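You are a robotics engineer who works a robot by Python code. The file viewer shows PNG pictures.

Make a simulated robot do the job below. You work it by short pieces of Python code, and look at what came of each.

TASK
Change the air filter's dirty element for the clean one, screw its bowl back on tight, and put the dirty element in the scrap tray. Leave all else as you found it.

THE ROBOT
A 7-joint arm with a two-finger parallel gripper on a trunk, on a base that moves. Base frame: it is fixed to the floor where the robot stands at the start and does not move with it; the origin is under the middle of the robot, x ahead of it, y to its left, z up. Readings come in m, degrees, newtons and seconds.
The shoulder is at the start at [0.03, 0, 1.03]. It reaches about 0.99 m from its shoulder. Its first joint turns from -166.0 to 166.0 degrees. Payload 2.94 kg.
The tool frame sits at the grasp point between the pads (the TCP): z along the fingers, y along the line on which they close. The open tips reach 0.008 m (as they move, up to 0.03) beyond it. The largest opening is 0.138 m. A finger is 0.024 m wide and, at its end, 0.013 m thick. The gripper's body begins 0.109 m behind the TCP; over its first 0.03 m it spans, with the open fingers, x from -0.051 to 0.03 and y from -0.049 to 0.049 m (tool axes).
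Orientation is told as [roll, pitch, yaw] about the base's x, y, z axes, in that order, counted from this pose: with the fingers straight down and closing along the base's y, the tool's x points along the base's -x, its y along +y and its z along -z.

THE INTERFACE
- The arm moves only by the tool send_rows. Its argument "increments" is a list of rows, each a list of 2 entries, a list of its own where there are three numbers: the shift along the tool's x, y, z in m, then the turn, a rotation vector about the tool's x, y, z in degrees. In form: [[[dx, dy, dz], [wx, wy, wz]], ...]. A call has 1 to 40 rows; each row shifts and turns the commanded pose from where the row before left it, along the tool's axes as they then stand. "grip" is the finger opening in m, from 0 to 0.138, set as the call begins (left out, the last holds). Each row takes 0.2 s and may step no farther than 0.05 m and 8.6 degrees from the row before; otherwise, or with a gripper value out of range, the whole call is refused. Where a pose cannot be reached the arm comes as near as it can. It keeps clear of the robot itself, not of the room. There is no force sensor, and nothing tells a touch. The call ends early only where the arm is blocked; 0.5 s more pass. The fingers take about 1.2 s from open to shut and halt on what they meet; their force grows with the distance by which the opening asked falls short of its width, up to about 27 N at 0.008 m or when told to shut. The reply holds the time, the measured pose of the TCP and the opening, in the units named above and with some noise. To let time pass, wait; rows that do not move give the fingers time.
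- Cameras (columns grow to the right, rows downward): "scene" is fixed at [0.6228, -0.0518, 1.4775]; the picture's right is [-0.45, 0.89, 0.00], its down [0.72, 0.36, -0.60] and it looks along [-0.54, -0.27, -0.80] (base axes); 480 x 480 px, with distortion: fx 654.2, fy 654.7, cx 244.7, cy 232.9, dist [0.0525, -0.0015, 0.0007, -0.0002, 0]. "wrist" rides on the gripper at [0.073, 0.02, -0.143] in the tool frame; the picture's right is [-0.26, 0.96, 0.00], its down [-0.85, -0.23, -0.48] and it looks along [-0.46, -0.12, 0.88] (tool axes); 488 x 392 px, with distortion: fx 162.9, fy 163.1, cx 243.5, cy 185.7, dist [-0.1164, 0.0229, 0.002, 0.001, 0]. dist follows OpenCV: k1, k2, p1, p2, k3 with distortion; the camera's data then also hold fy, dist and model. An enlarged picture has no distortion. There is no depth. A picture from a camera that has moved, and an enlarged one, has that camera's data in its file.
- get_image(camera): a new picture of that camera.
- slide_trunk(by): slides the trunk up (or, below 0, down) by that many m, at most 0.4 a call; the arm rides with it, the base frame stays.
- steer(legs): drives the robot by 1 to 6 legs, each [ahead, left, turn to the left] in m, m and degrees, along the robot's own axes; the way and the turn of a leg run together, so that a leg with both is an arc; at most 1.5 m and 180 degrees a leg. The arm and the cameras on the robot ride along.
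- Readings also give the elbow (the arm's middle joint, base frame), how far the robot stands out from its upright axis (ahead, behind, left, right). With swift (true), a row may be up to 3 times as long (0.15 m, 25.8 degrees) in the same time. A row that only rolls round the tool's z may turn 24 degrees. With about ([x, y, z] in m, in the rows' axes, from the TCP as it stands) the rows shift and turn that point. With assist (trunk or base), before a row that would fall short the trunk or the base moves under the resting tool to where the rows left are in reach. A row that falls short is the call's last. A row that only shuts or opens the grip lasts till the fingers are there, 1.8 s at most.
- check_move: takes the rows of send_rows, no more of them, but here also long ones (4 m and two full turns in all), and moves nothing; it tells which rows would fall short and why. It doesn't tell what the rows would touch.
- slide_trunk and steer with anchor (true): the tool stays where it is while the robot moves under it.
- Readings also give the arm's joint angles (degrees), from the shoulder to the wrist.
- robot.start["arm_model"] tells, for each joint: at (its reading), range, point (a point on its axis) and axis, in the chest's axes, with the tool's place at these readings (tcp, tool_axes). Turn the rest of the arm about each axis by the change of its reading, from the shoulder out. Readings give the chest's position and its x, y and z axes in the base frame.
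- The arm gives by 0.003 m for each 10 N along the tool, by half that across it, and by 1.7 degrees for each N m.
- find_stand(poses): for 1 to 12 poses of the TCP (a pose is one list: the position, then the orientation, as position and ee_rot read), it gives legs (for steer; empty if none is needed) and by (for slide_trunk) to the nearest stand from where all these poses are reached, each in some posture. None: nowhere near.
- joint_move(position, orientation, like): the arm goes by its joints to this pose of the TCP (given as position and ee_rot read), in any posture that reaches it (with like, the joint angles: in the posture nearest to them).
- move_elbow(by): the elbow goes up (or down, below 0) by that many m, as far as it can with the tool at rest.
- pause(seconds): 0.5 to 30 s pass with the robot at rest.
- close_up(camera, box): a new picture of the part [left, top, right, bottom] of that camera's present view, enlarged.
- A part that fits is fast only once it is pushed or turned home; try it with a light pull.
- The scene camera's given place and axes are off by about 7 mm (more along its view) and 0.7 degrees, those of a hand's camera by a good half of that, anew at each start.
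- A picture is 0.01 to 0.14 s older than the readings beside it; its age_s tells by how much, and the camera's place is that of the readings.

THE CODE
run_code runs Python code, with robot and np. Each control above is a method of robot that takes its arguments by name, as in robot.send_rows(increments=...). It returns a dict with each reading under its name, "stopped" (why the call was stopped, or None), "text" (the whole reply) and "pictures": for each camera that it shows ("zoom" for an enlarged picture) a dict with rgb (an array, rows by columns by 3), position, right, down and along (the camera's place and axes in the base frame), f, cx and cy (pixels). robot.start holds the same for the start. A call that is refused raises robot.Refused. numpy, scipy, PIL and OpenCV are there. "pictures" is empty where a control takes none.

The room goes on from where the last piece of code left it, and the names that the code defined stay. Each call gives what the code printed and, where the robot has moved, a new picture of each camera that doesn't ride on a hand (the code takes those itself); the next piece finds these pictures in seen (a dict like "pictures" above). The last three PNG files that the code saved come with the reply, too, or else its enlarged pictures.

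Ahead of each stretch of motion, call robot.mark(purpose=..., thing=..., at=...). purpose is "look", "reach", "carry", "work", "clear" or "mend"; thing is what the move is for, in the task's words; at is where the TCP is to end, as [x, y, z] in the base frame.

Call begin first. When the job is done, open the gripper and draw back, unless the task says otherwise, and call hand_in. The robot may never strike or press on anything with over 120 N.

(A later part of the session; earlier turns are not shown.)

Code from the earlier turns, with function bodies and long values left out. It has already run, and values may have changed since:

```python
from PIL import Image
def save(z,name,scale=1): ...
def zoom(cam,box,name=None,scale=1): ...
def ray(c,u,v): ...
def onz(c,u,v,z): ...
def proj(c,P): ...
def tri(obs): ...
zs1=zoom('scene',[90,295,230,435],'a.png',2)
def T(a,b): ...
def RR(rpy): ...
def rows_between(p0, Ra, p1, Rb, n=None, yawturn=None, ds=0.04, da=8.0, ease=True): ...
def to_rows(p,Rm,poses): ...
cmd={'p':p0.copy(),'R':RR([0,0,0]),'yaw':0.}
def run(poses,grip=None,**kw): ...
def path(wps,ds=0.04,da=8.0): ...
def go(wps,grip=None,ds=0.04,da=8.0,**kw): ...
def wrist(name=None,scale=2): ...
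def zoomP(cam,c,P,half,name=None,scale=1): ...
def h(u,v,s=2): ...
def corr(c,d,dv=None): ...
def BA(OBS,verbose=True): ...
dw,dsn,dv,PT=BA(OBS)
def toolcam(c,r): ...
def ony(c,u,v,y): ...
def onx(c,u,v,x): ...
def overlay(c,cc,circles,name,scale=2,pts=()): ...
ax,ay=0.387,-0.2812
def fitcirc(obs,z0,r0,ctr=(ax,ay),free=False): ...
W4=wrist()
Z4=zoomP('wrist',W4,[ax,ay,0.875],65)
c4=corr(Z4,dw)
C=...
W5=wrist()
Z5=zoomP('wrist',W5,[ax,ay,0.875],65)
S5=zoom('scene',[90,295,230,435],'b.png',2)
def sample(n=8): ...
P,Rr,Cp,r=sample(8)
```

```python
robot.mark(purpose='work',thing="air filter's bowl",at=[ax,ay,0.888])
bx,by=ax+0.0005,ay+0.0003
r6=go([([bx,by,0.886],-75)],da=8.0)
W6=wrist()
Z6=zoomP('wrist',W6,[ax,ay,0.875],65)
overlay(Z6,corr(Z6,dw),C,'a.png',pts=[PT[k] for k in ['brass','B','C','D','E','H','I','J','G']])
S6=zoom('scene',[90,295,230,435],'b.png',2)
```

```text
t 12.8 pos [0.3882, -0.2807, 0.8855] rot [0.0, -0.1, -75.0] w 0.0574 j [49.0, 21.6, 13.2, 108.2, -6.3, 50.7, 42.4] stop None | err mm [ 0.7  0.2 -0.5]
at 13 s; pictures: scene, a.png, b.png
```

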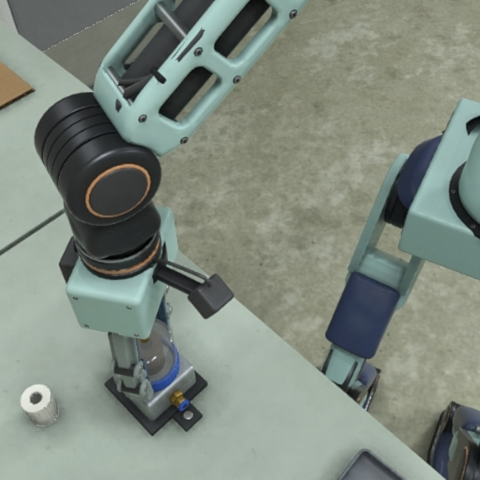

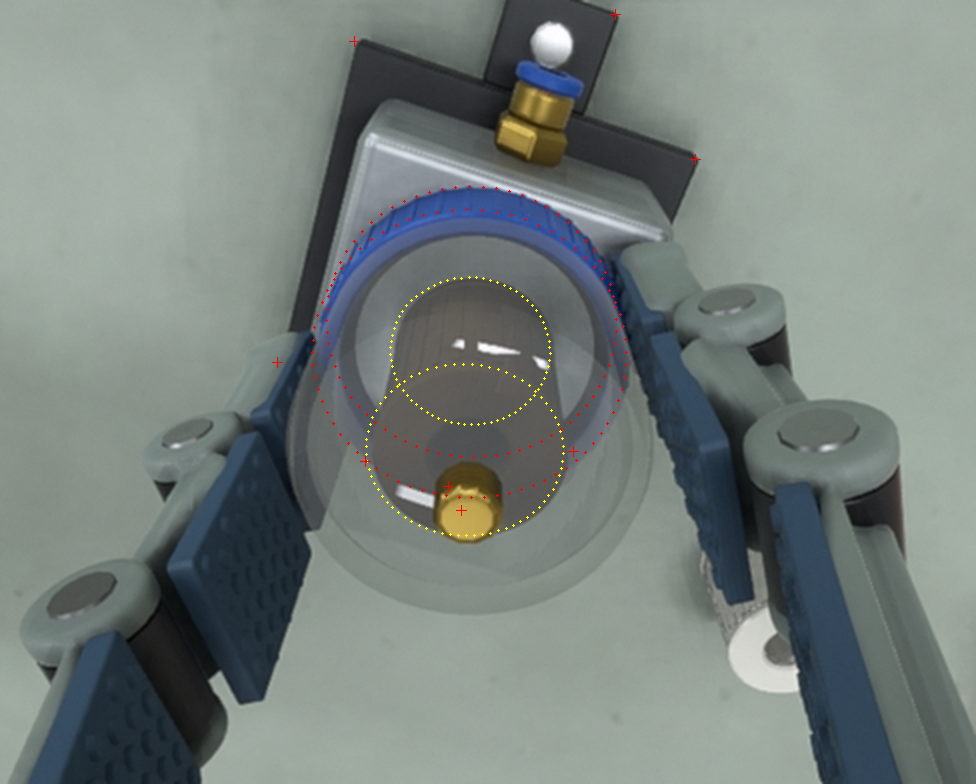

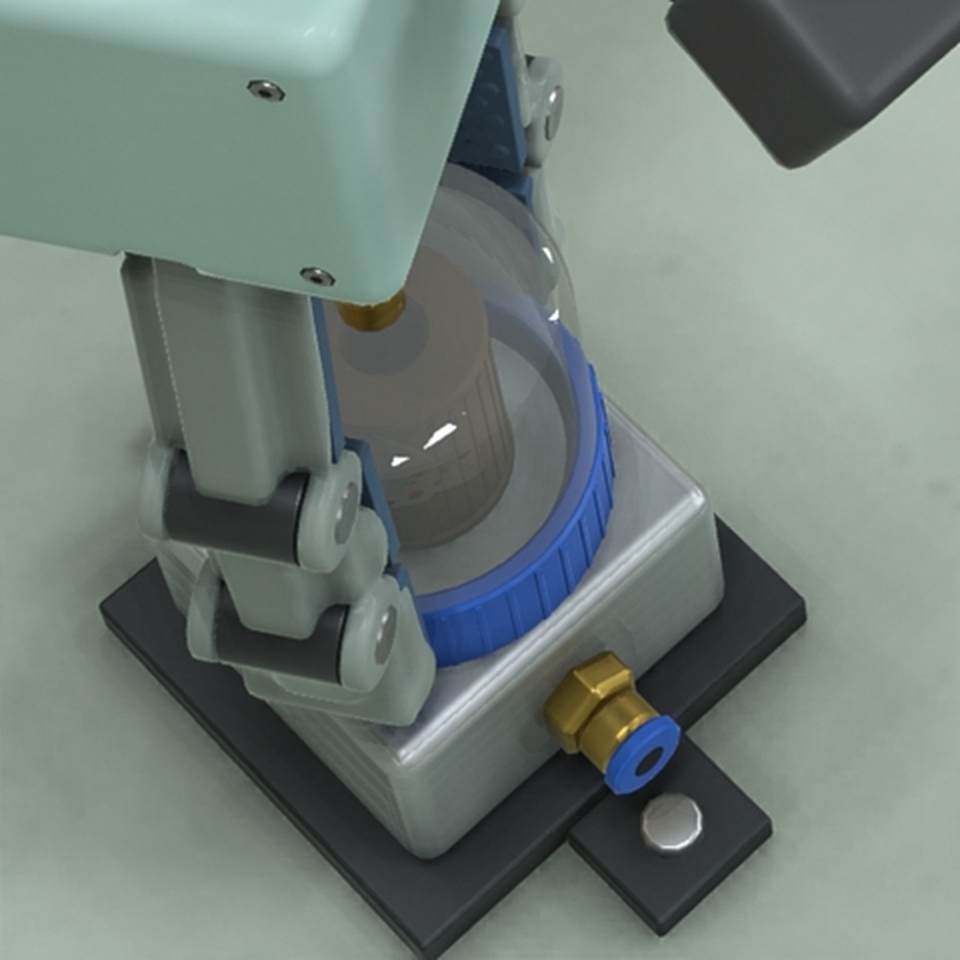

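```python
def crops(pics,box,scale,name):
    ims=[Image.fromarray(p['rgb']).crop(box).resize(((box[2]-box[0])*scale,(box[3]-box[1])*scale),Image.BICUBIC) for p in pics]
    out=Image.new('RGB',(sum(i.width for i in ims),ims[0].height));x=0
    for i in ims: out.paste(i,(x,0));x+=i.width
    out.save(name)
crops([zs1,S6],(210,190,320,345),5,'a.png')
crops([Z5,Z6],(160,75,310,150),4,'b.png')
```

```text
at 13 s; pictures: a.png, b.png
```

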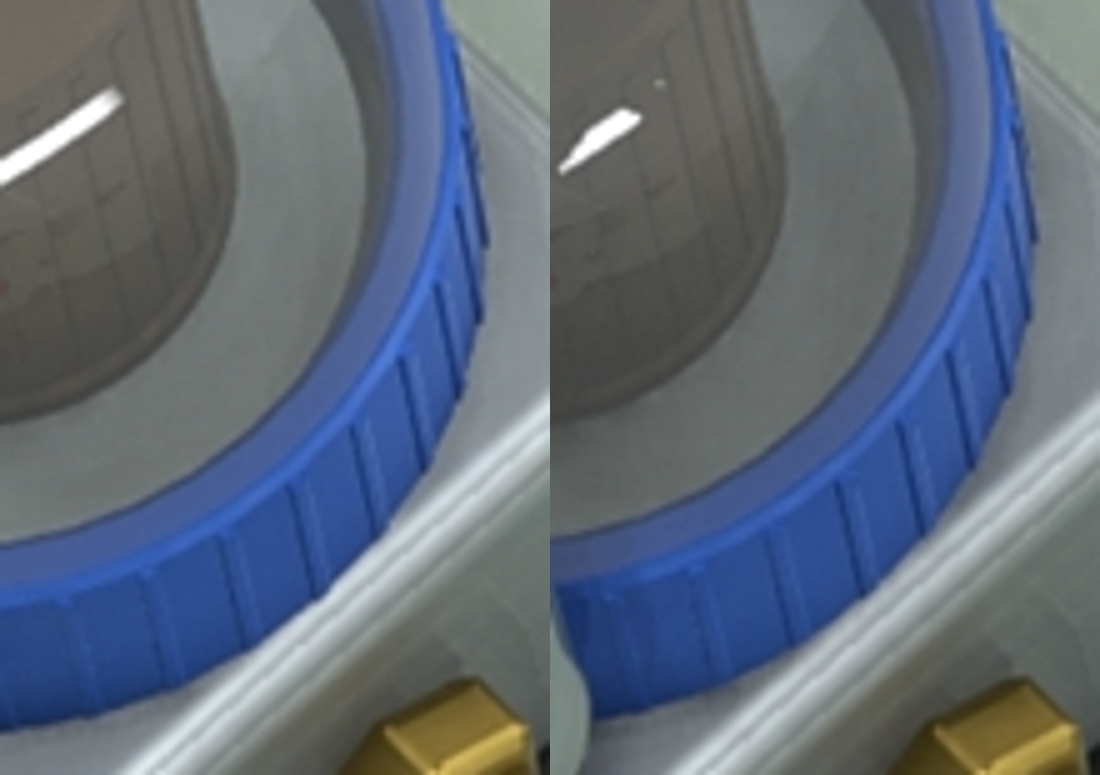

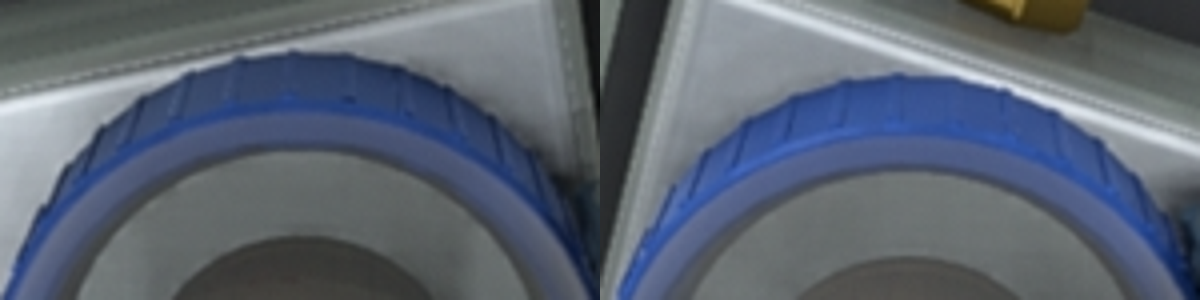

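```python
r7=go([([bx,by,0.8895],128)],da=8.4)
print(r7['text'])
W7=wrist()
Z7=zoomP('wrist',W7,[ax,ay,0.875],65)
overlay(Z7,corr(Z7,dw),C,'a.png',pts=[PT[k] for k in ['brass','B','C','D','E','H','I','J','G']])
S7=zoom('scene',[90,295,230,435],'b.png',2)
```

```text
t 18.3 pos [0.3864, -0.2813, 0.8857] rot [0.1, 0.1, 128.3] w 0.0574 j [81.5, 32.0, 55.8, 108.1, -31.7, 56.9, -139.9] stop None | err mm [-1.1 -0.4 -3.8]
t: 18.3
position: [0.3864, -0.2813, 0.8857]
ee_rot: [0.1, 0.1, 128.3]
width: 0.0574
joint angles: [81.5, 32.0, 55.8, 108.1, -31.7, 56.9, -139.9]
elbow: [0.091, -0.2008, 1.3247]
joints allow a turn about the tool's z of: [360.0, -60.0]
trunk travel left (down, up): [-0.25, 0.204]
robot x, y, heading: [0.0029, 0.0004, -0.1]
stands out: [0.444, 0.283, 0.283, 0.372]
chest position: [0.0012, 0.0, 1.0308]
chest axes: [[1.0, 0.0, -0.0001], [0.0, 1.0, 0.0003], [0.0001, -0.0003, 1.0]]
at 18 s; pictures: scene, a.png, b.png
```

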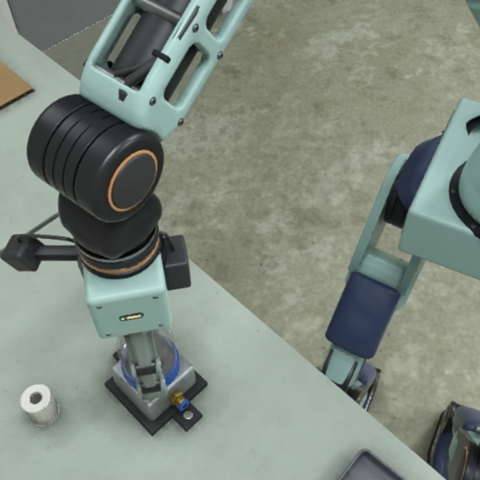

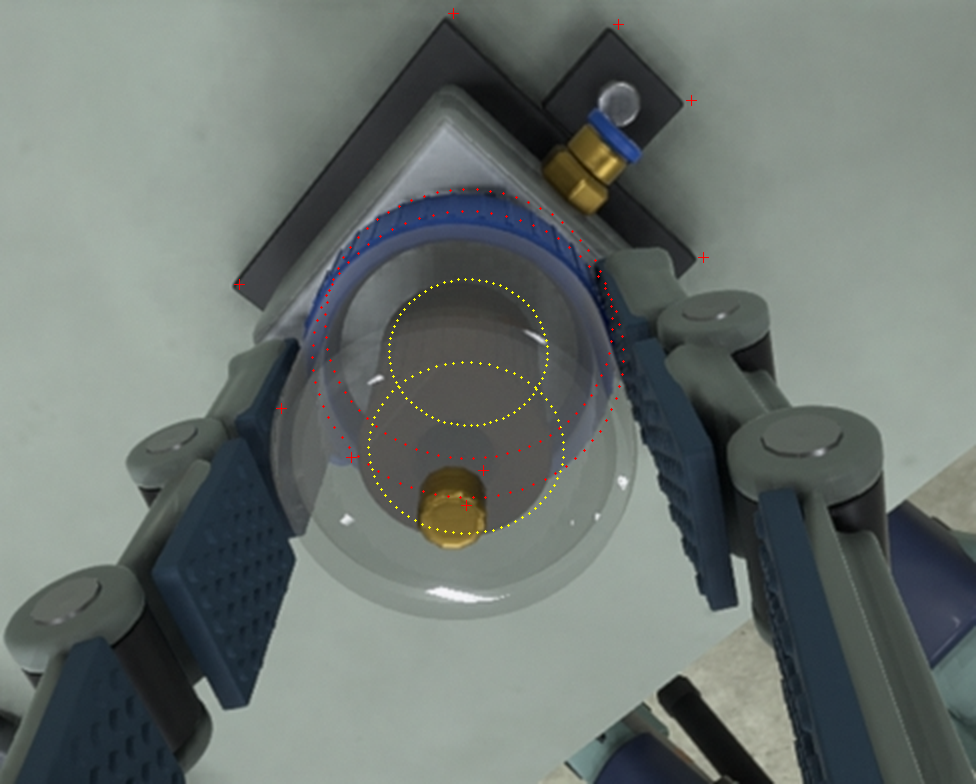

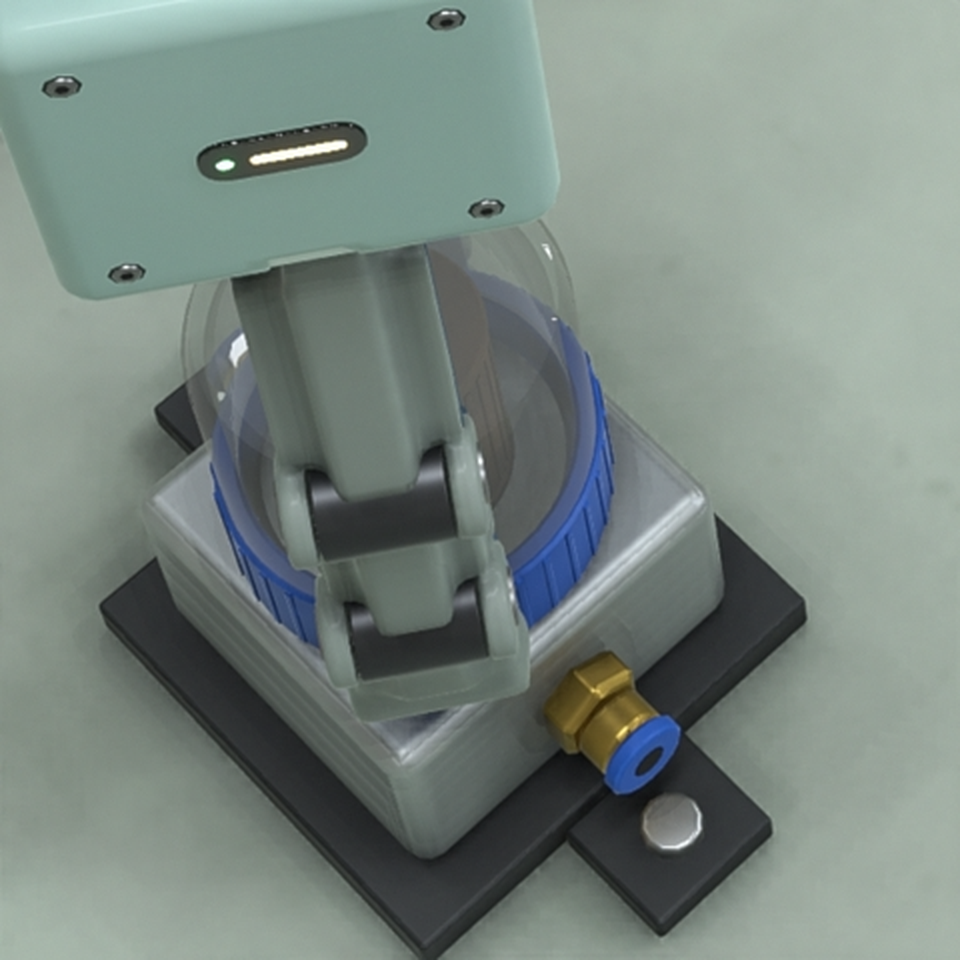

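```python
crops([zs1,S6,S7],(250,150,320,320),5,'c.png')
ps,_=path([([bx,by,0.8895],180)],da=8.0)
print(robot.check_move(increments=to_rows(cmd['p'],cmd['R'],ps))['text'])
r8=go([([bx,by,0.8895],180)],da=8.0)
print(r8['text'])
W8=wrist()
Z8=zoomP('wrist',W8,[ax,ay,0.875],65)
overlay(Z8,corr(Z8,dw),C,'a.png',pts=[PT[k] for k in ['brass','B','C','D','E','H','I','J','G']])
S8=zoom('scene',[90,295,230,435],'b.png',2)
```

```text
every row is in reach
t 20.0 pos [0.3866, -0.2813, 0.8862] rot [0.1, -0.3, 180.0] w 0.0574 j [93.4, 54.9, 83.4, 107.9, -57.6, 74.9, -172.1] stop None | err mm [-0.9 -0.4 -3.3]
t: 20.0
position: [0.3866, -0.2813, 0.8862]
ee_rot: [0.1, -0.3, 180.0]
width: 0.0574
joint angles: [93.4, 54.9, 83.4, 107.9, -57.6, 74.9, -172.1]
elbow: [0.048, -0.2956, 1.2312]
joints allow a turn about the tool's z of: [360.0, 0.0]
trunk travel left (down, up): [-0.25, 0.204]
robot x, y, heading: [0.0029, 0.0004, -0.1]
stands out: [0.486, 0.283, 0.283, 0.368]
chest position: [0.0013, 0.0003, 1.0309]
chest axes: [[1.0, 0.0001, -0.0003], [-0.0001, 1.0, -0.0001], [0.0003, 0.0001, 1.0]]
at 20 s; pictures: scene, c.png, a.png, b.png
```

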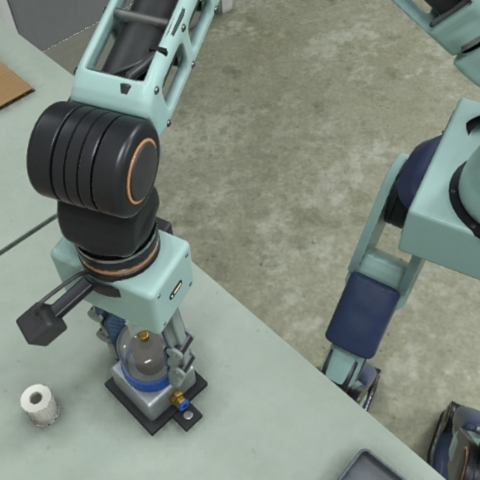

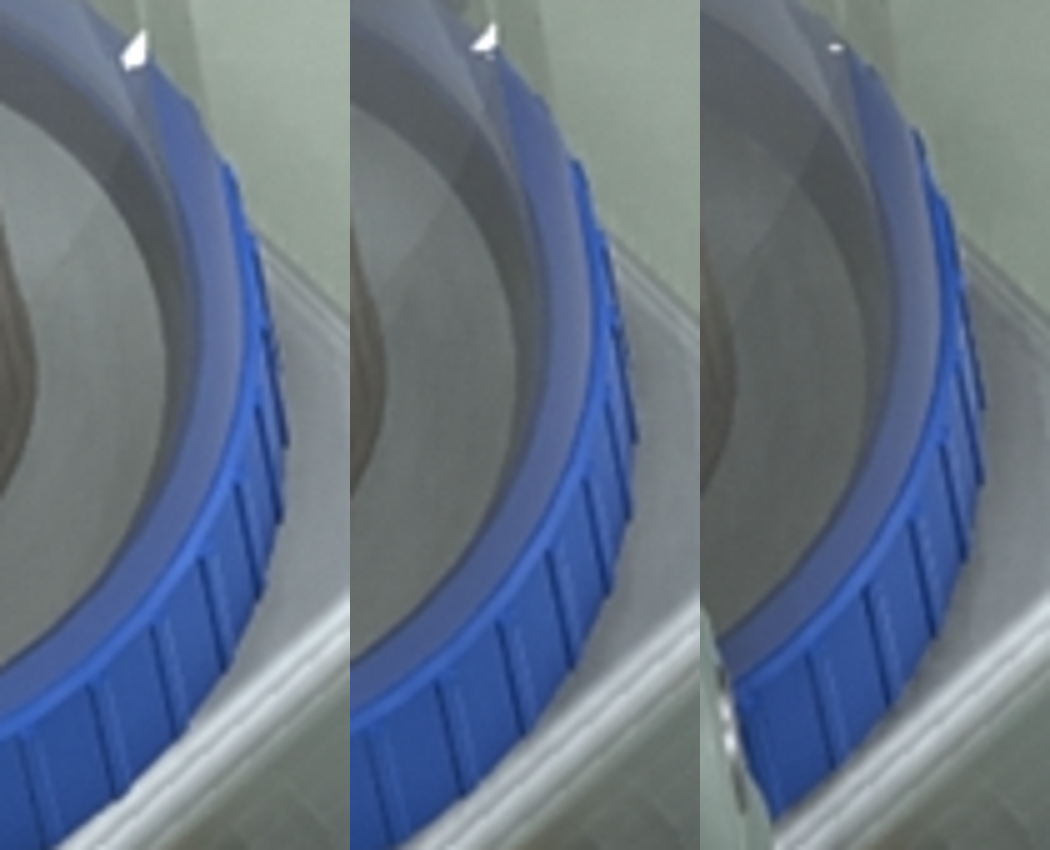

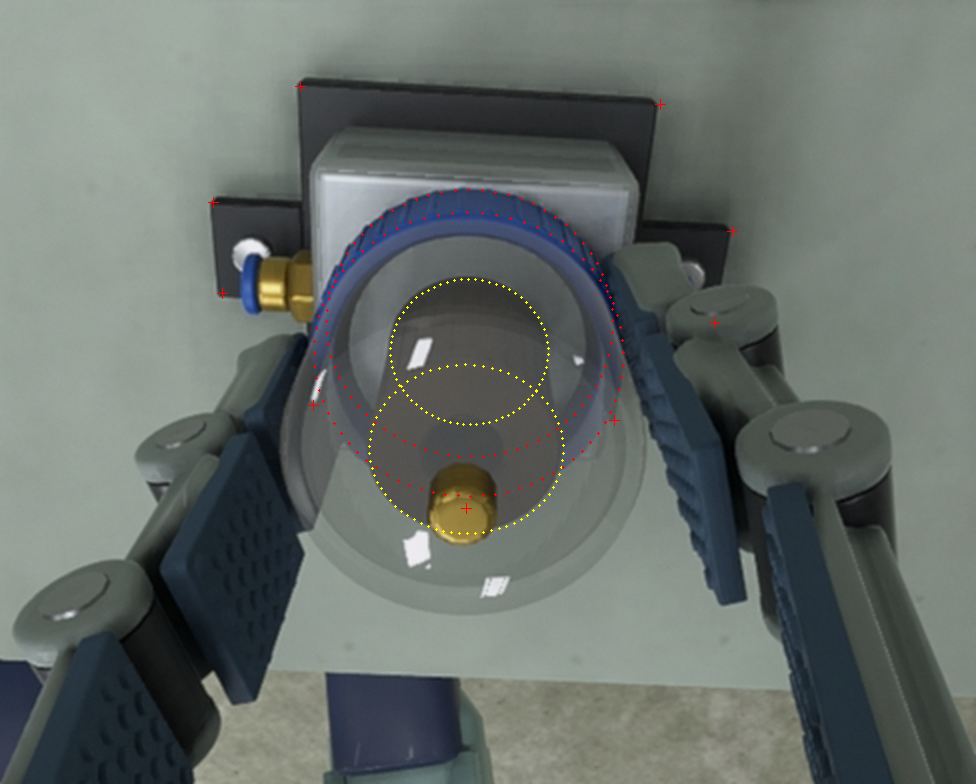

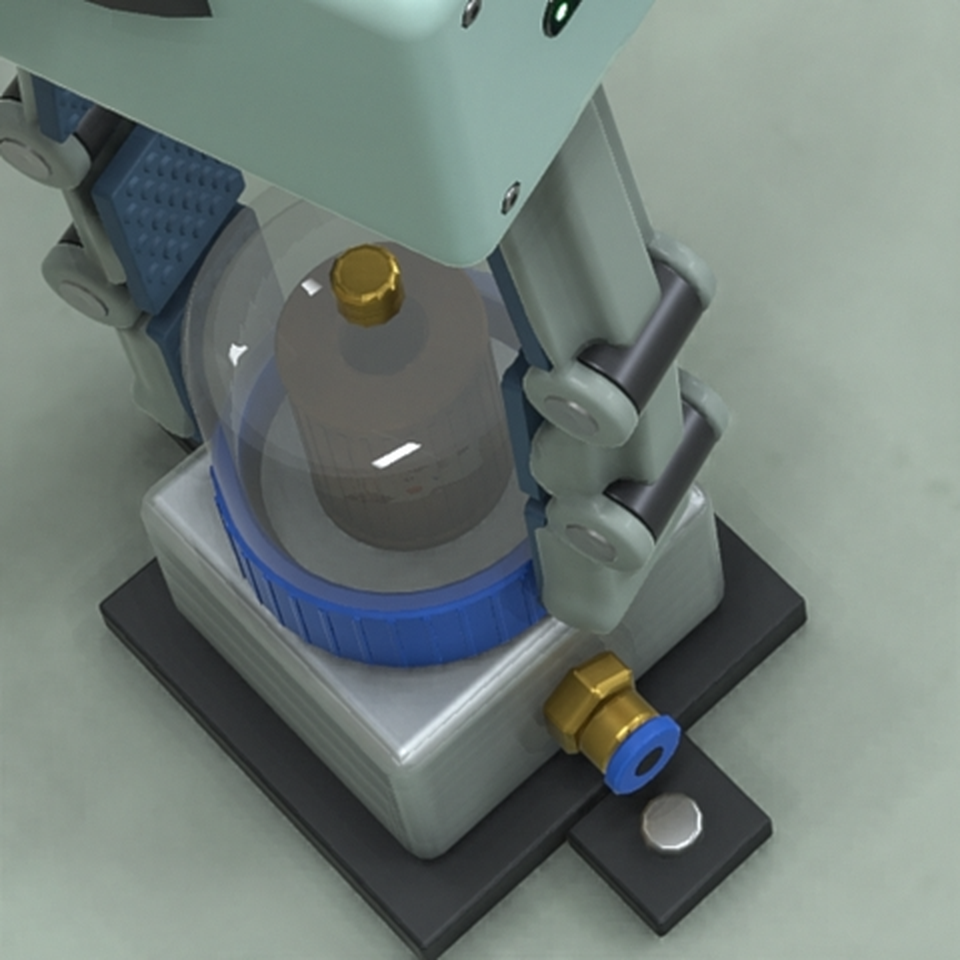

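```python
def hold(): return [(cmd['p'].copy(),cmd['R'].copy())]
def rewind(z,yaw,grip=0.076):
    ps=hold()
    q=np.array([bx,by,z]); y0=cmd['yaw']; sg=np.sign(yaw-y0)
    ps.append((q,RR([0,0,y0+sg*8])))
    n=int(np.ceil(abs(yaw-y0-sg*8)/23))
    for s in np.arange(1,n+1)/n: ps.append((q,RR([0,0,y0+sg*8+(yaw-y0-sg*8)*s])))
    r=run(ps,grip);cmd['yaw']=yaw;return r
robot.mark(purpose='reach',thing="air filter's bowl",at=[ax,ay,0.887])
r9=rewind(0.887,-195)
print(r9['text'])
W9=wrist()
Z9=zoomP('wrist',W9,[ax,ay,0.875],65)
overlay(Z9,corr(Z9,dw),C,'a.png',pts=[PT[k] for k in ['brass','B','C','D','E','H','I','J','G']])
S9=zoom('scene',[90,295,230,435],'b.png',2)
```

```text
t 24.6 pos [0.3873, -0.2816, 0.8872] rot [0.2, -0.1, 164.7] w 0.0757 j [43.3, 21.5, 6.3, 107.8, -3.2, 50.9, 159.8] stop None | err mm [-0.2 -0.7  0.2]
t: 24.6
position: [0.3873, -0.2816, 0.8872]
ee_rot: [0.2, -0.1, 164.7]
width: 0.0757
joint angles: [43.3, 21.5, 6.3, 107.8, -3.2, 50.9, 159.8]
elbow: [0.1543, -0.1076, 1.3541]
joints allow a turn about the tool's z of: [20.0, -360.0]
trunk travel left (down, up): [-0.25, 0.204]
robot x, y, heading: [0.0029, 0.0004, -0.1]
stands out: [0.477, 0.283, 0.283, 0.342]
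chest position: [0.0011, 0.0003, 1.0308]
chest axes: [[1.0, 0.0, 0.0], [0.0, 1.0, -0.0001], [0.0, 0.0001, 1.0]]
at 25 s; pictures: scene, a.png, b.png
```

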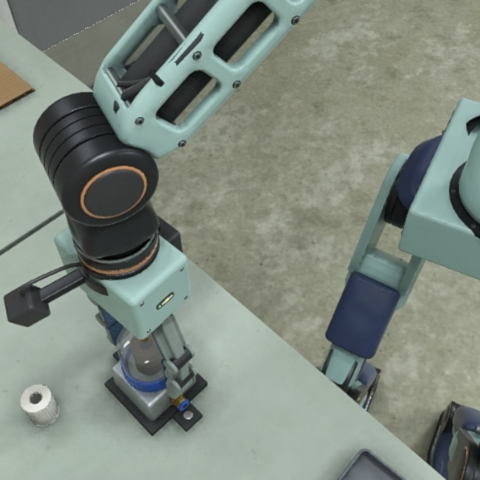

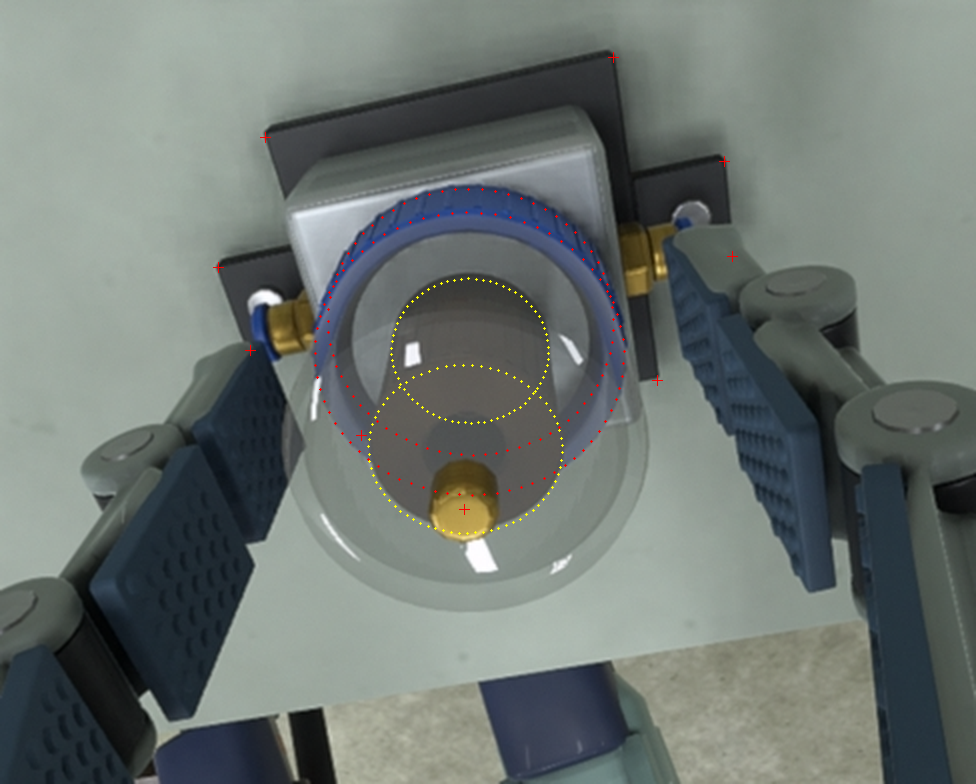

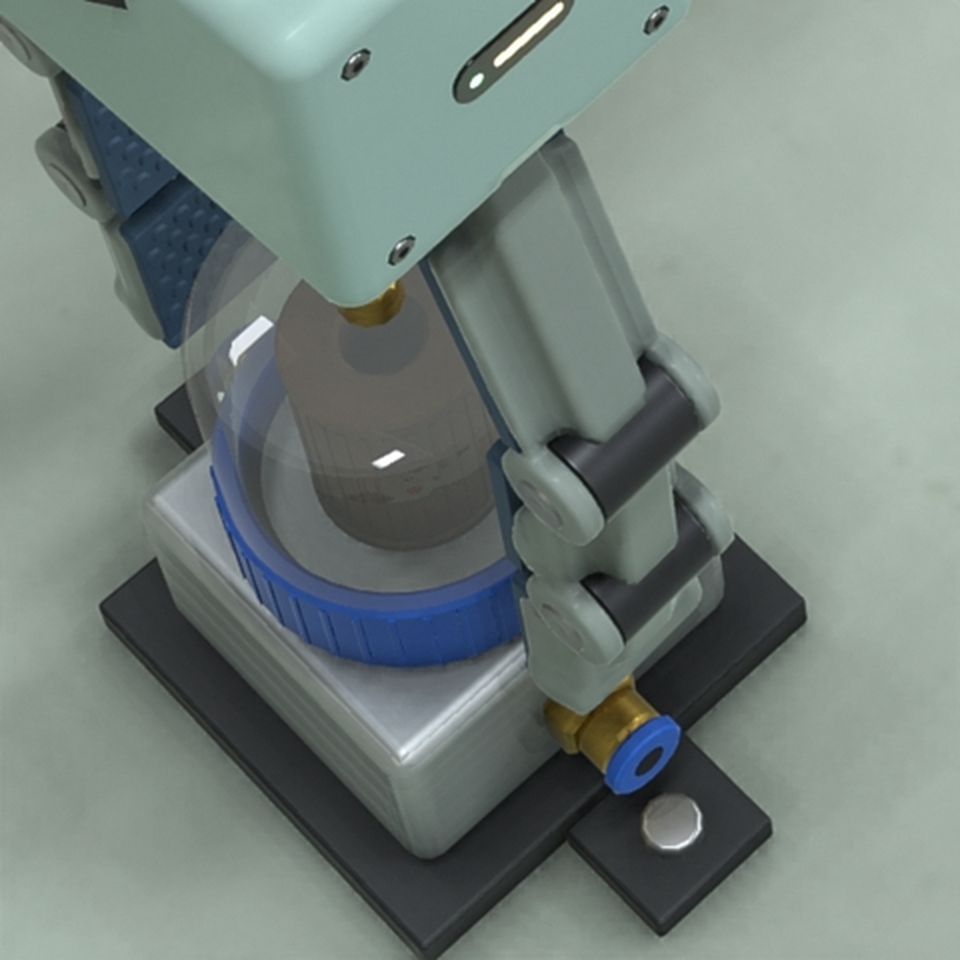

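```python
robot.mark(purpose='work',thing="air filter's bowl",at=[ax,ay,0.891])
ps,y=path([([bx,by,0.890],-171,3),([bx,by,0.8912],0)],da=8.4)
r10=run(hold()+ps,grip=0.0);cmd['yaw']=y
W10=wrist()
Z10=zoomP('wrist',W10,[ax,ay,0.875],65)
overlay(Z10,corr(Z10,dw),C,'a.png',pts=[PT[k] for k in ['brass','B','C','D','E','H','I','J','G']])
S10=zoom('scene',[90,295,230,435],'b.png',2)
```

```text
t 30.4 pos [0.388, -0.2816, 0.8873] rot [0.1, 0.3, -0.2] w 0.0566 j [75.4, 28.2, 46.9, 107.7, -25.1, 55.3, -17.0] stop None | err mm [ 0.5 -0.7 -3.9]
at 30 s; pictures: scene, a.png, b.png
```

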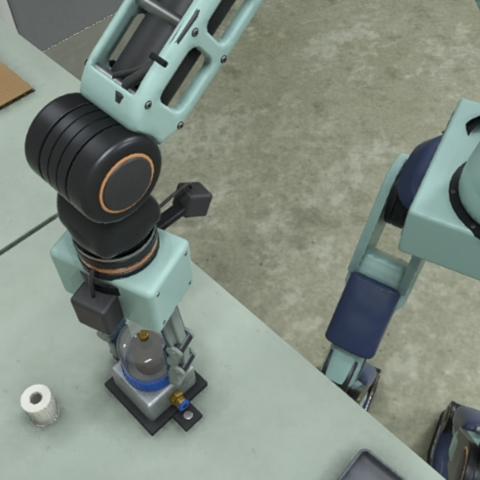

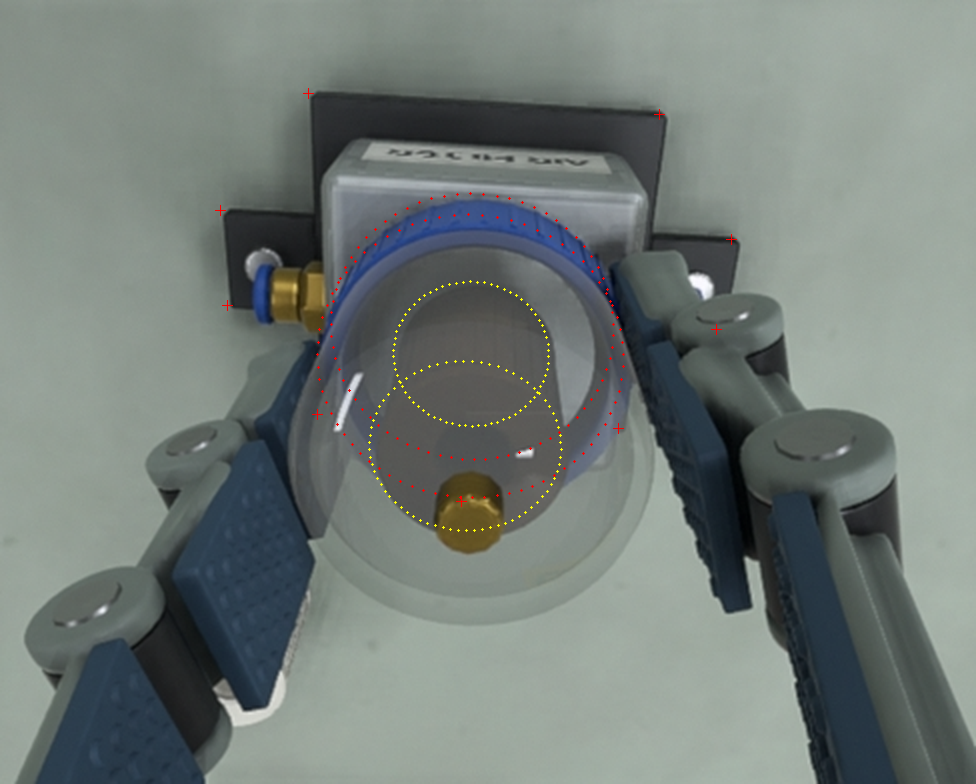

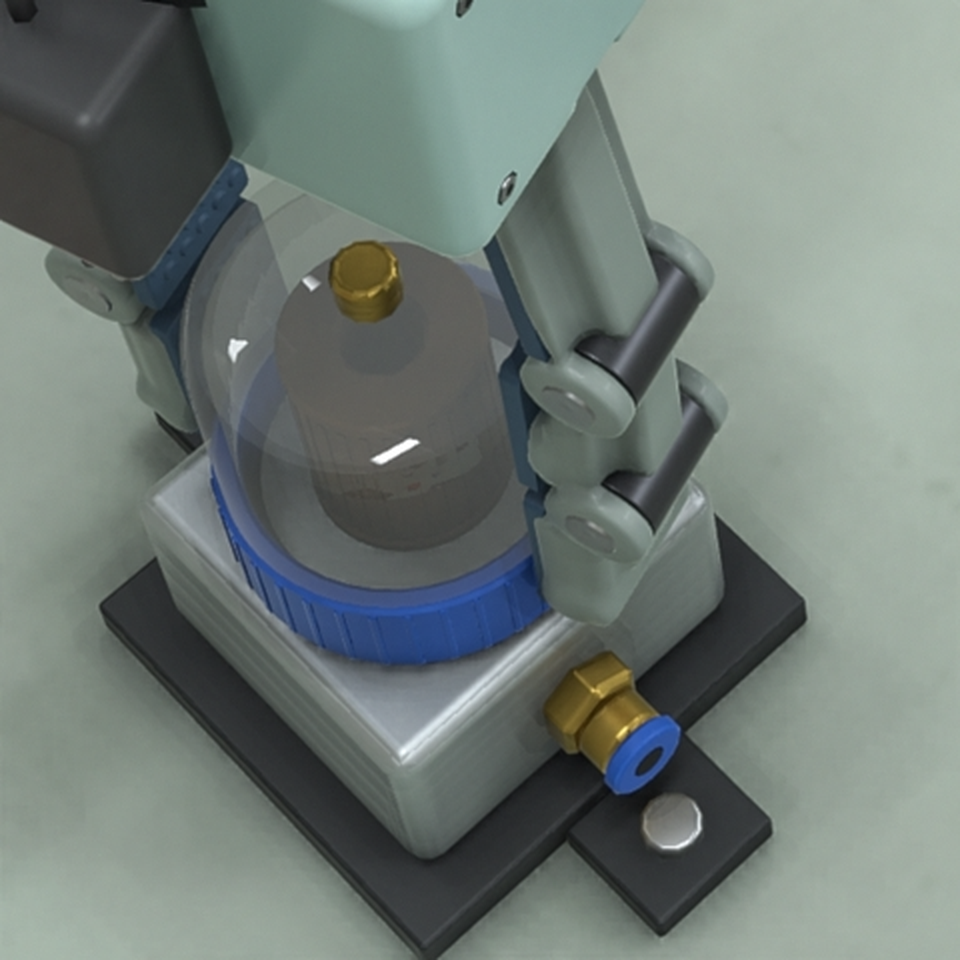

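```python
r11=go([([bx,by,0.8922],172)],da=8.4)
W11=wrist()
Z11=zoomP('wrist',W11,[ax,ay,0.875],65)
overlay(Z11,corr(Z11,dw),C,'a.png',pts=[PT[k] for k in ['brass','B','C','D','E','H','I','J','G']])
S11=zoom('scene',[90,295,230,435],'b.png',2)
```

```text
t 35.2 pos [0.3886, -0.2814, 0.8881] rot [-0.1, 0.0, 171.9] w 0.0566 j [93.4, 52.4, 81.7, 107.9, -55.2, 72.8, -165.8] stop None | err mm [ 1.1 -0.5 -4.1]
at 35 s; pictures: scene, a.png, b.png
```

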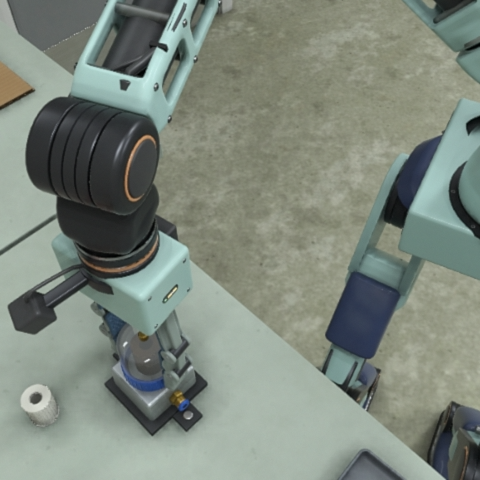

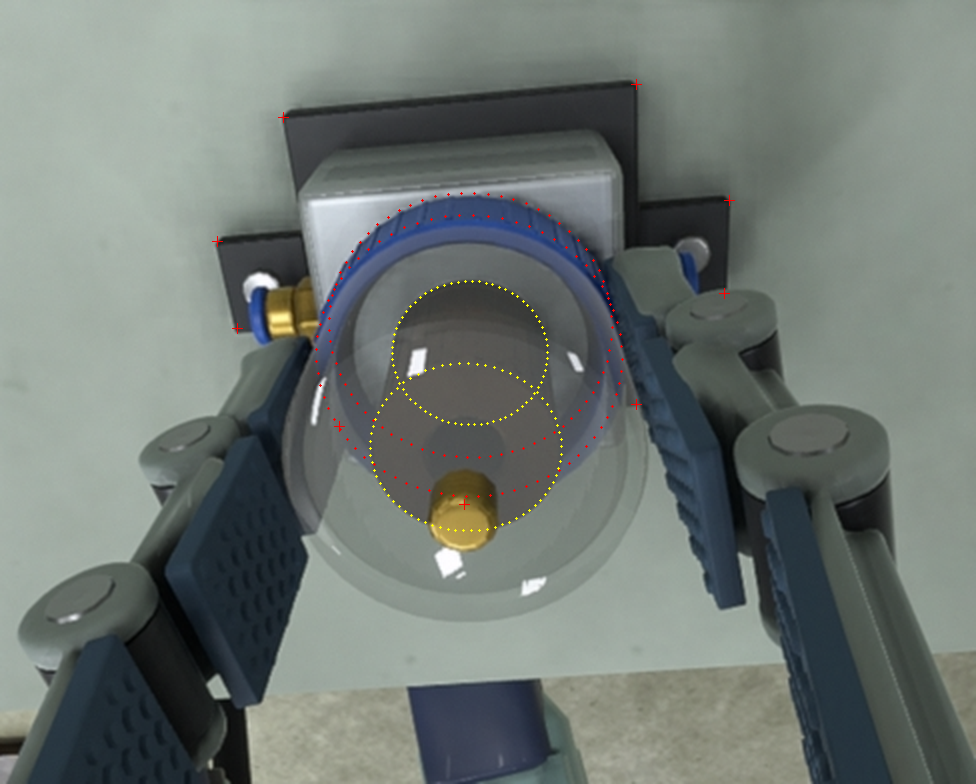

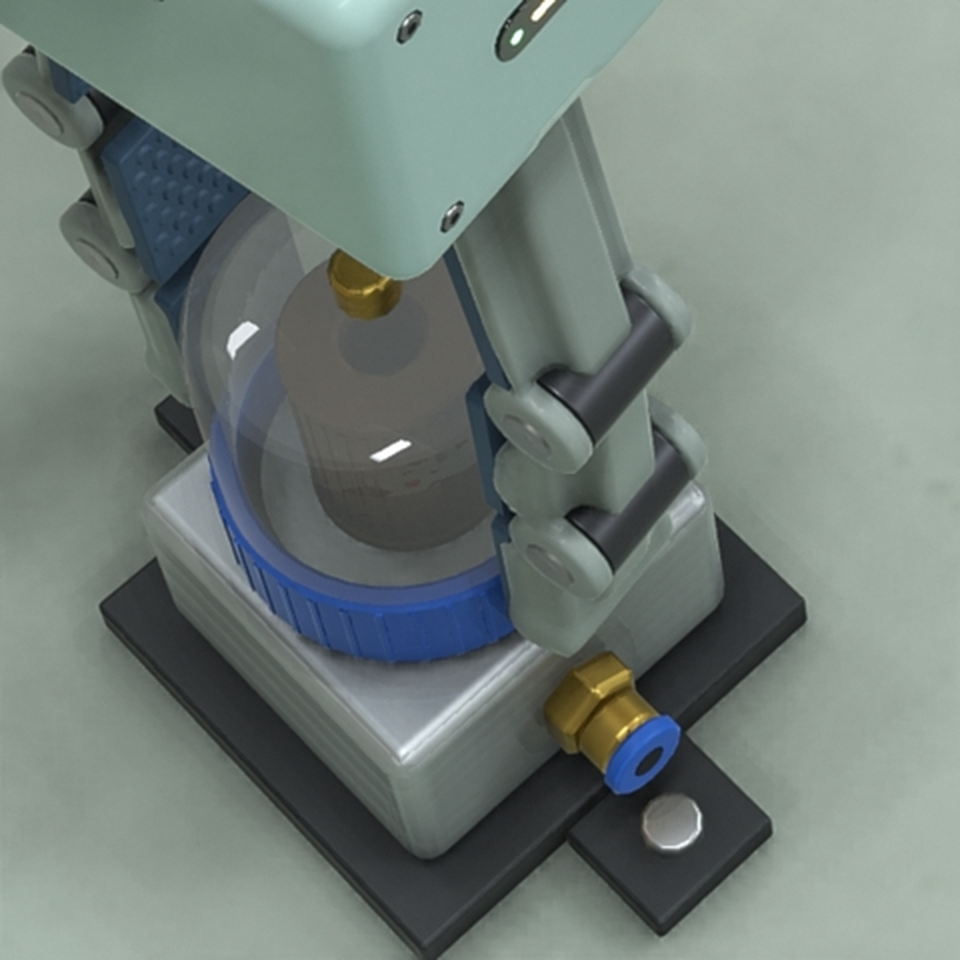

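```python
from scipy.ndimage import map_coordinates, gaussian_filter
def ringz(S,angs=None,zr=(0.846,0.866),rad=0.0287,ret=False):
    cc=corr(S,dsn); im=S['rgb'].astype(float); b=(im[...,2]-im[...,0])/(im.sum(2)+1)*3
    out=[]
    zs=np.arange(zr[0],zr[1],0.0001)
    for a in (np.arange(-10,50,2.) if angs is None else angs):
        P=np.stack([0*zs+ax+rad*np.cos(np.radians(a)),0*zs+ay+rad*np.sin(np.radians(a)),zs],1);uv=proj(cc,P)
        v=map_coordinates(b,[uv[:,1],uv[:,0]],order=1)
        if v.max()<0.6 or v[0]>0.4: out.append(np.nan);continue
        i=np.argmax(v>0.6);out.append(zs[i])
    return np.array(out)
ref=ringz(zs1)
for n,S,ang in[('S5',S5,0),('S6',S6,120),('S7',S7,323),('S8',S8,375),('S9',S9,375),('S10',S10,570),('S11',S11,742)]:
    d=(ringz(S)-ref)*1e3;print(n,ang,np.round(np.nanmedian(d),2),np.sum(~np.isnan(d)))
```

```text
S5 0 0.0 30
S6 120 0.5 7
S7 323 1.8 5
S8 375 1.8 30
S9 375 1.75 30
S10 570 2.85 30
S11 742 3.7 30
at 35 s; pictures: none, as the robot has not moved
```

```python
robot.mark(purpose='reach',thing="air filter's bowl",at=[ax,ay,0.8885])
r12=rewind(0.8885,-195)
robot.mark(purpose='work',thing="air filter's bowl",at=[ax,ay,0.893])
ps,y=path([([bx,by,0.8915],-171,3),([bx,by,0.8927],0)],da=8.4)
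r13=run(hold()+ps,grip=0.0);cmd['yaw']=y
W13=wrist()
Z13=zoomP('wrist',W13,[ax,ay,0.875],65)
overlay(Z13,corr(Z13,dw),C,'a.png',pts=[PT[k] for k in ['brass','B','C','D','E','H','I','J','G']])
S13=zoom('scene',[90,295,230,435],'b.png',2)
print(np.nanmedian(ringz(S13)-ref)*1e3)
```

```text
t 39.5 pos [0.3887, -0.2806, 0.8876] rot [-0.2, -0.1, 164.5] w 0.0762 j [42.9, 21.4, 5.7, 107.8, -2.6, 51.1, 159.5] stop None | err mm [ 1.2  0.3 -0.9]
t 45.6 pos [0.3872, -0.2811, 0.8883] rot [0.0, 0.2, 0.1] w 0.0577 j [75.6, 28.1, 47.2, 107.8, -25.1, 55.1, -16.9] stop None | err mm [-0.3 -0.2 -4.4]
4.799999999999471
at 46 s; pictures: scene, a.png, b.png
```

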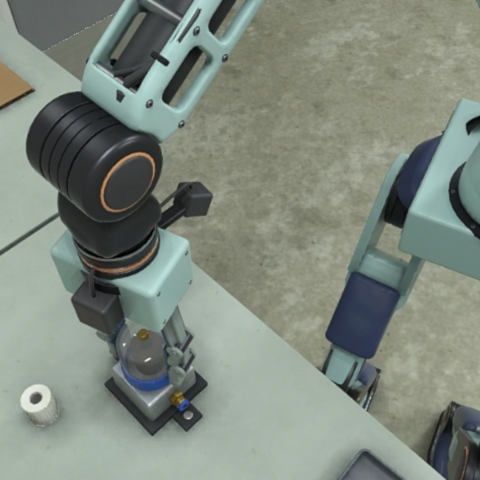

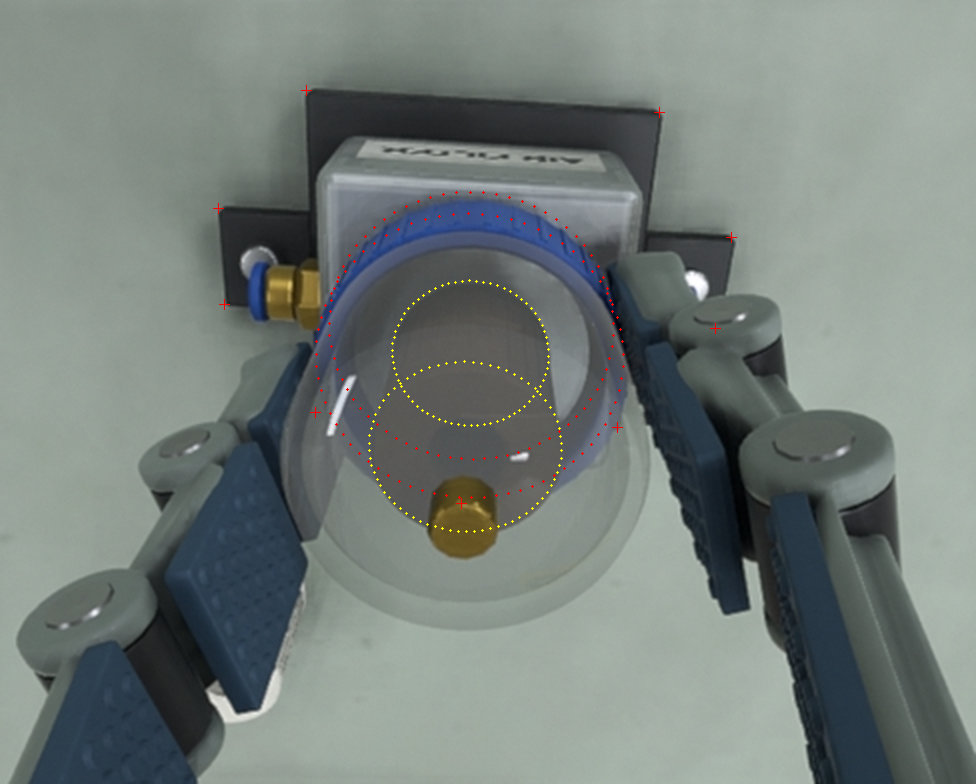

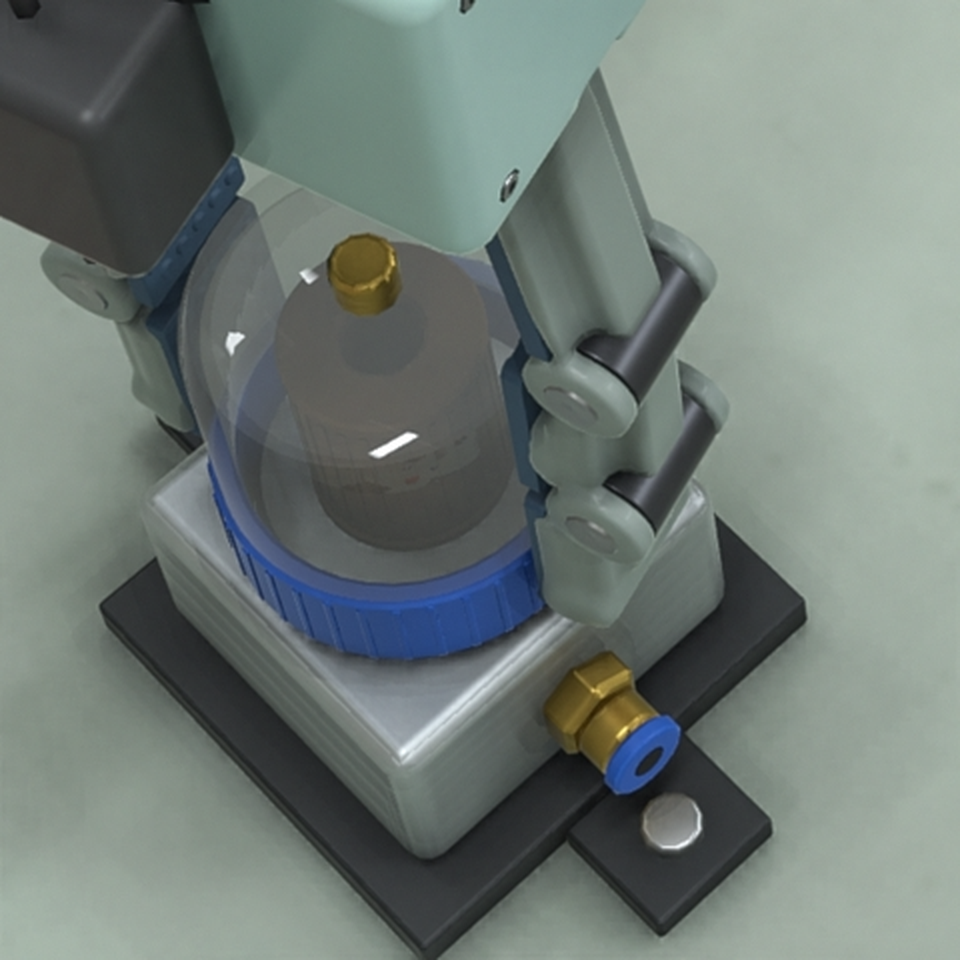

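```python
def look(n='a.png',m='b.png'):
    W=wrist(); Z=zoomP('wrist',W,[ax,ay,0.875],65)
    overlay(Z,corr(Z,dw),C,n,pts=[PT[k] for k in ['brass','B','C','D','E','H','I','J','G']])
    S=zoom('scene',[90,295,230,435],m,2)
    print('ring rise',np.round(np.nanmedian(ringz(S,zr=(0.846,0.875))-ref)*1e3,2))
    return W,Z,S
r14=go([([bx,by,0.8936],172)],da=8.4)
W14,Z14,S14=look()
```

```text
t 50.2 pos [0.3879, -0.2812, 0.8916] rot [-0.1, 0.1, 171.9] w 0.0577 j [93.7, 52.0, 81.9, 107.7, -54.7, 72.8, -166.2] stop None | err mm [ 0.4 -0.3 -2. ]
ring rise 9.45
at 50 s; pictures: scene, a.png, b.png
```

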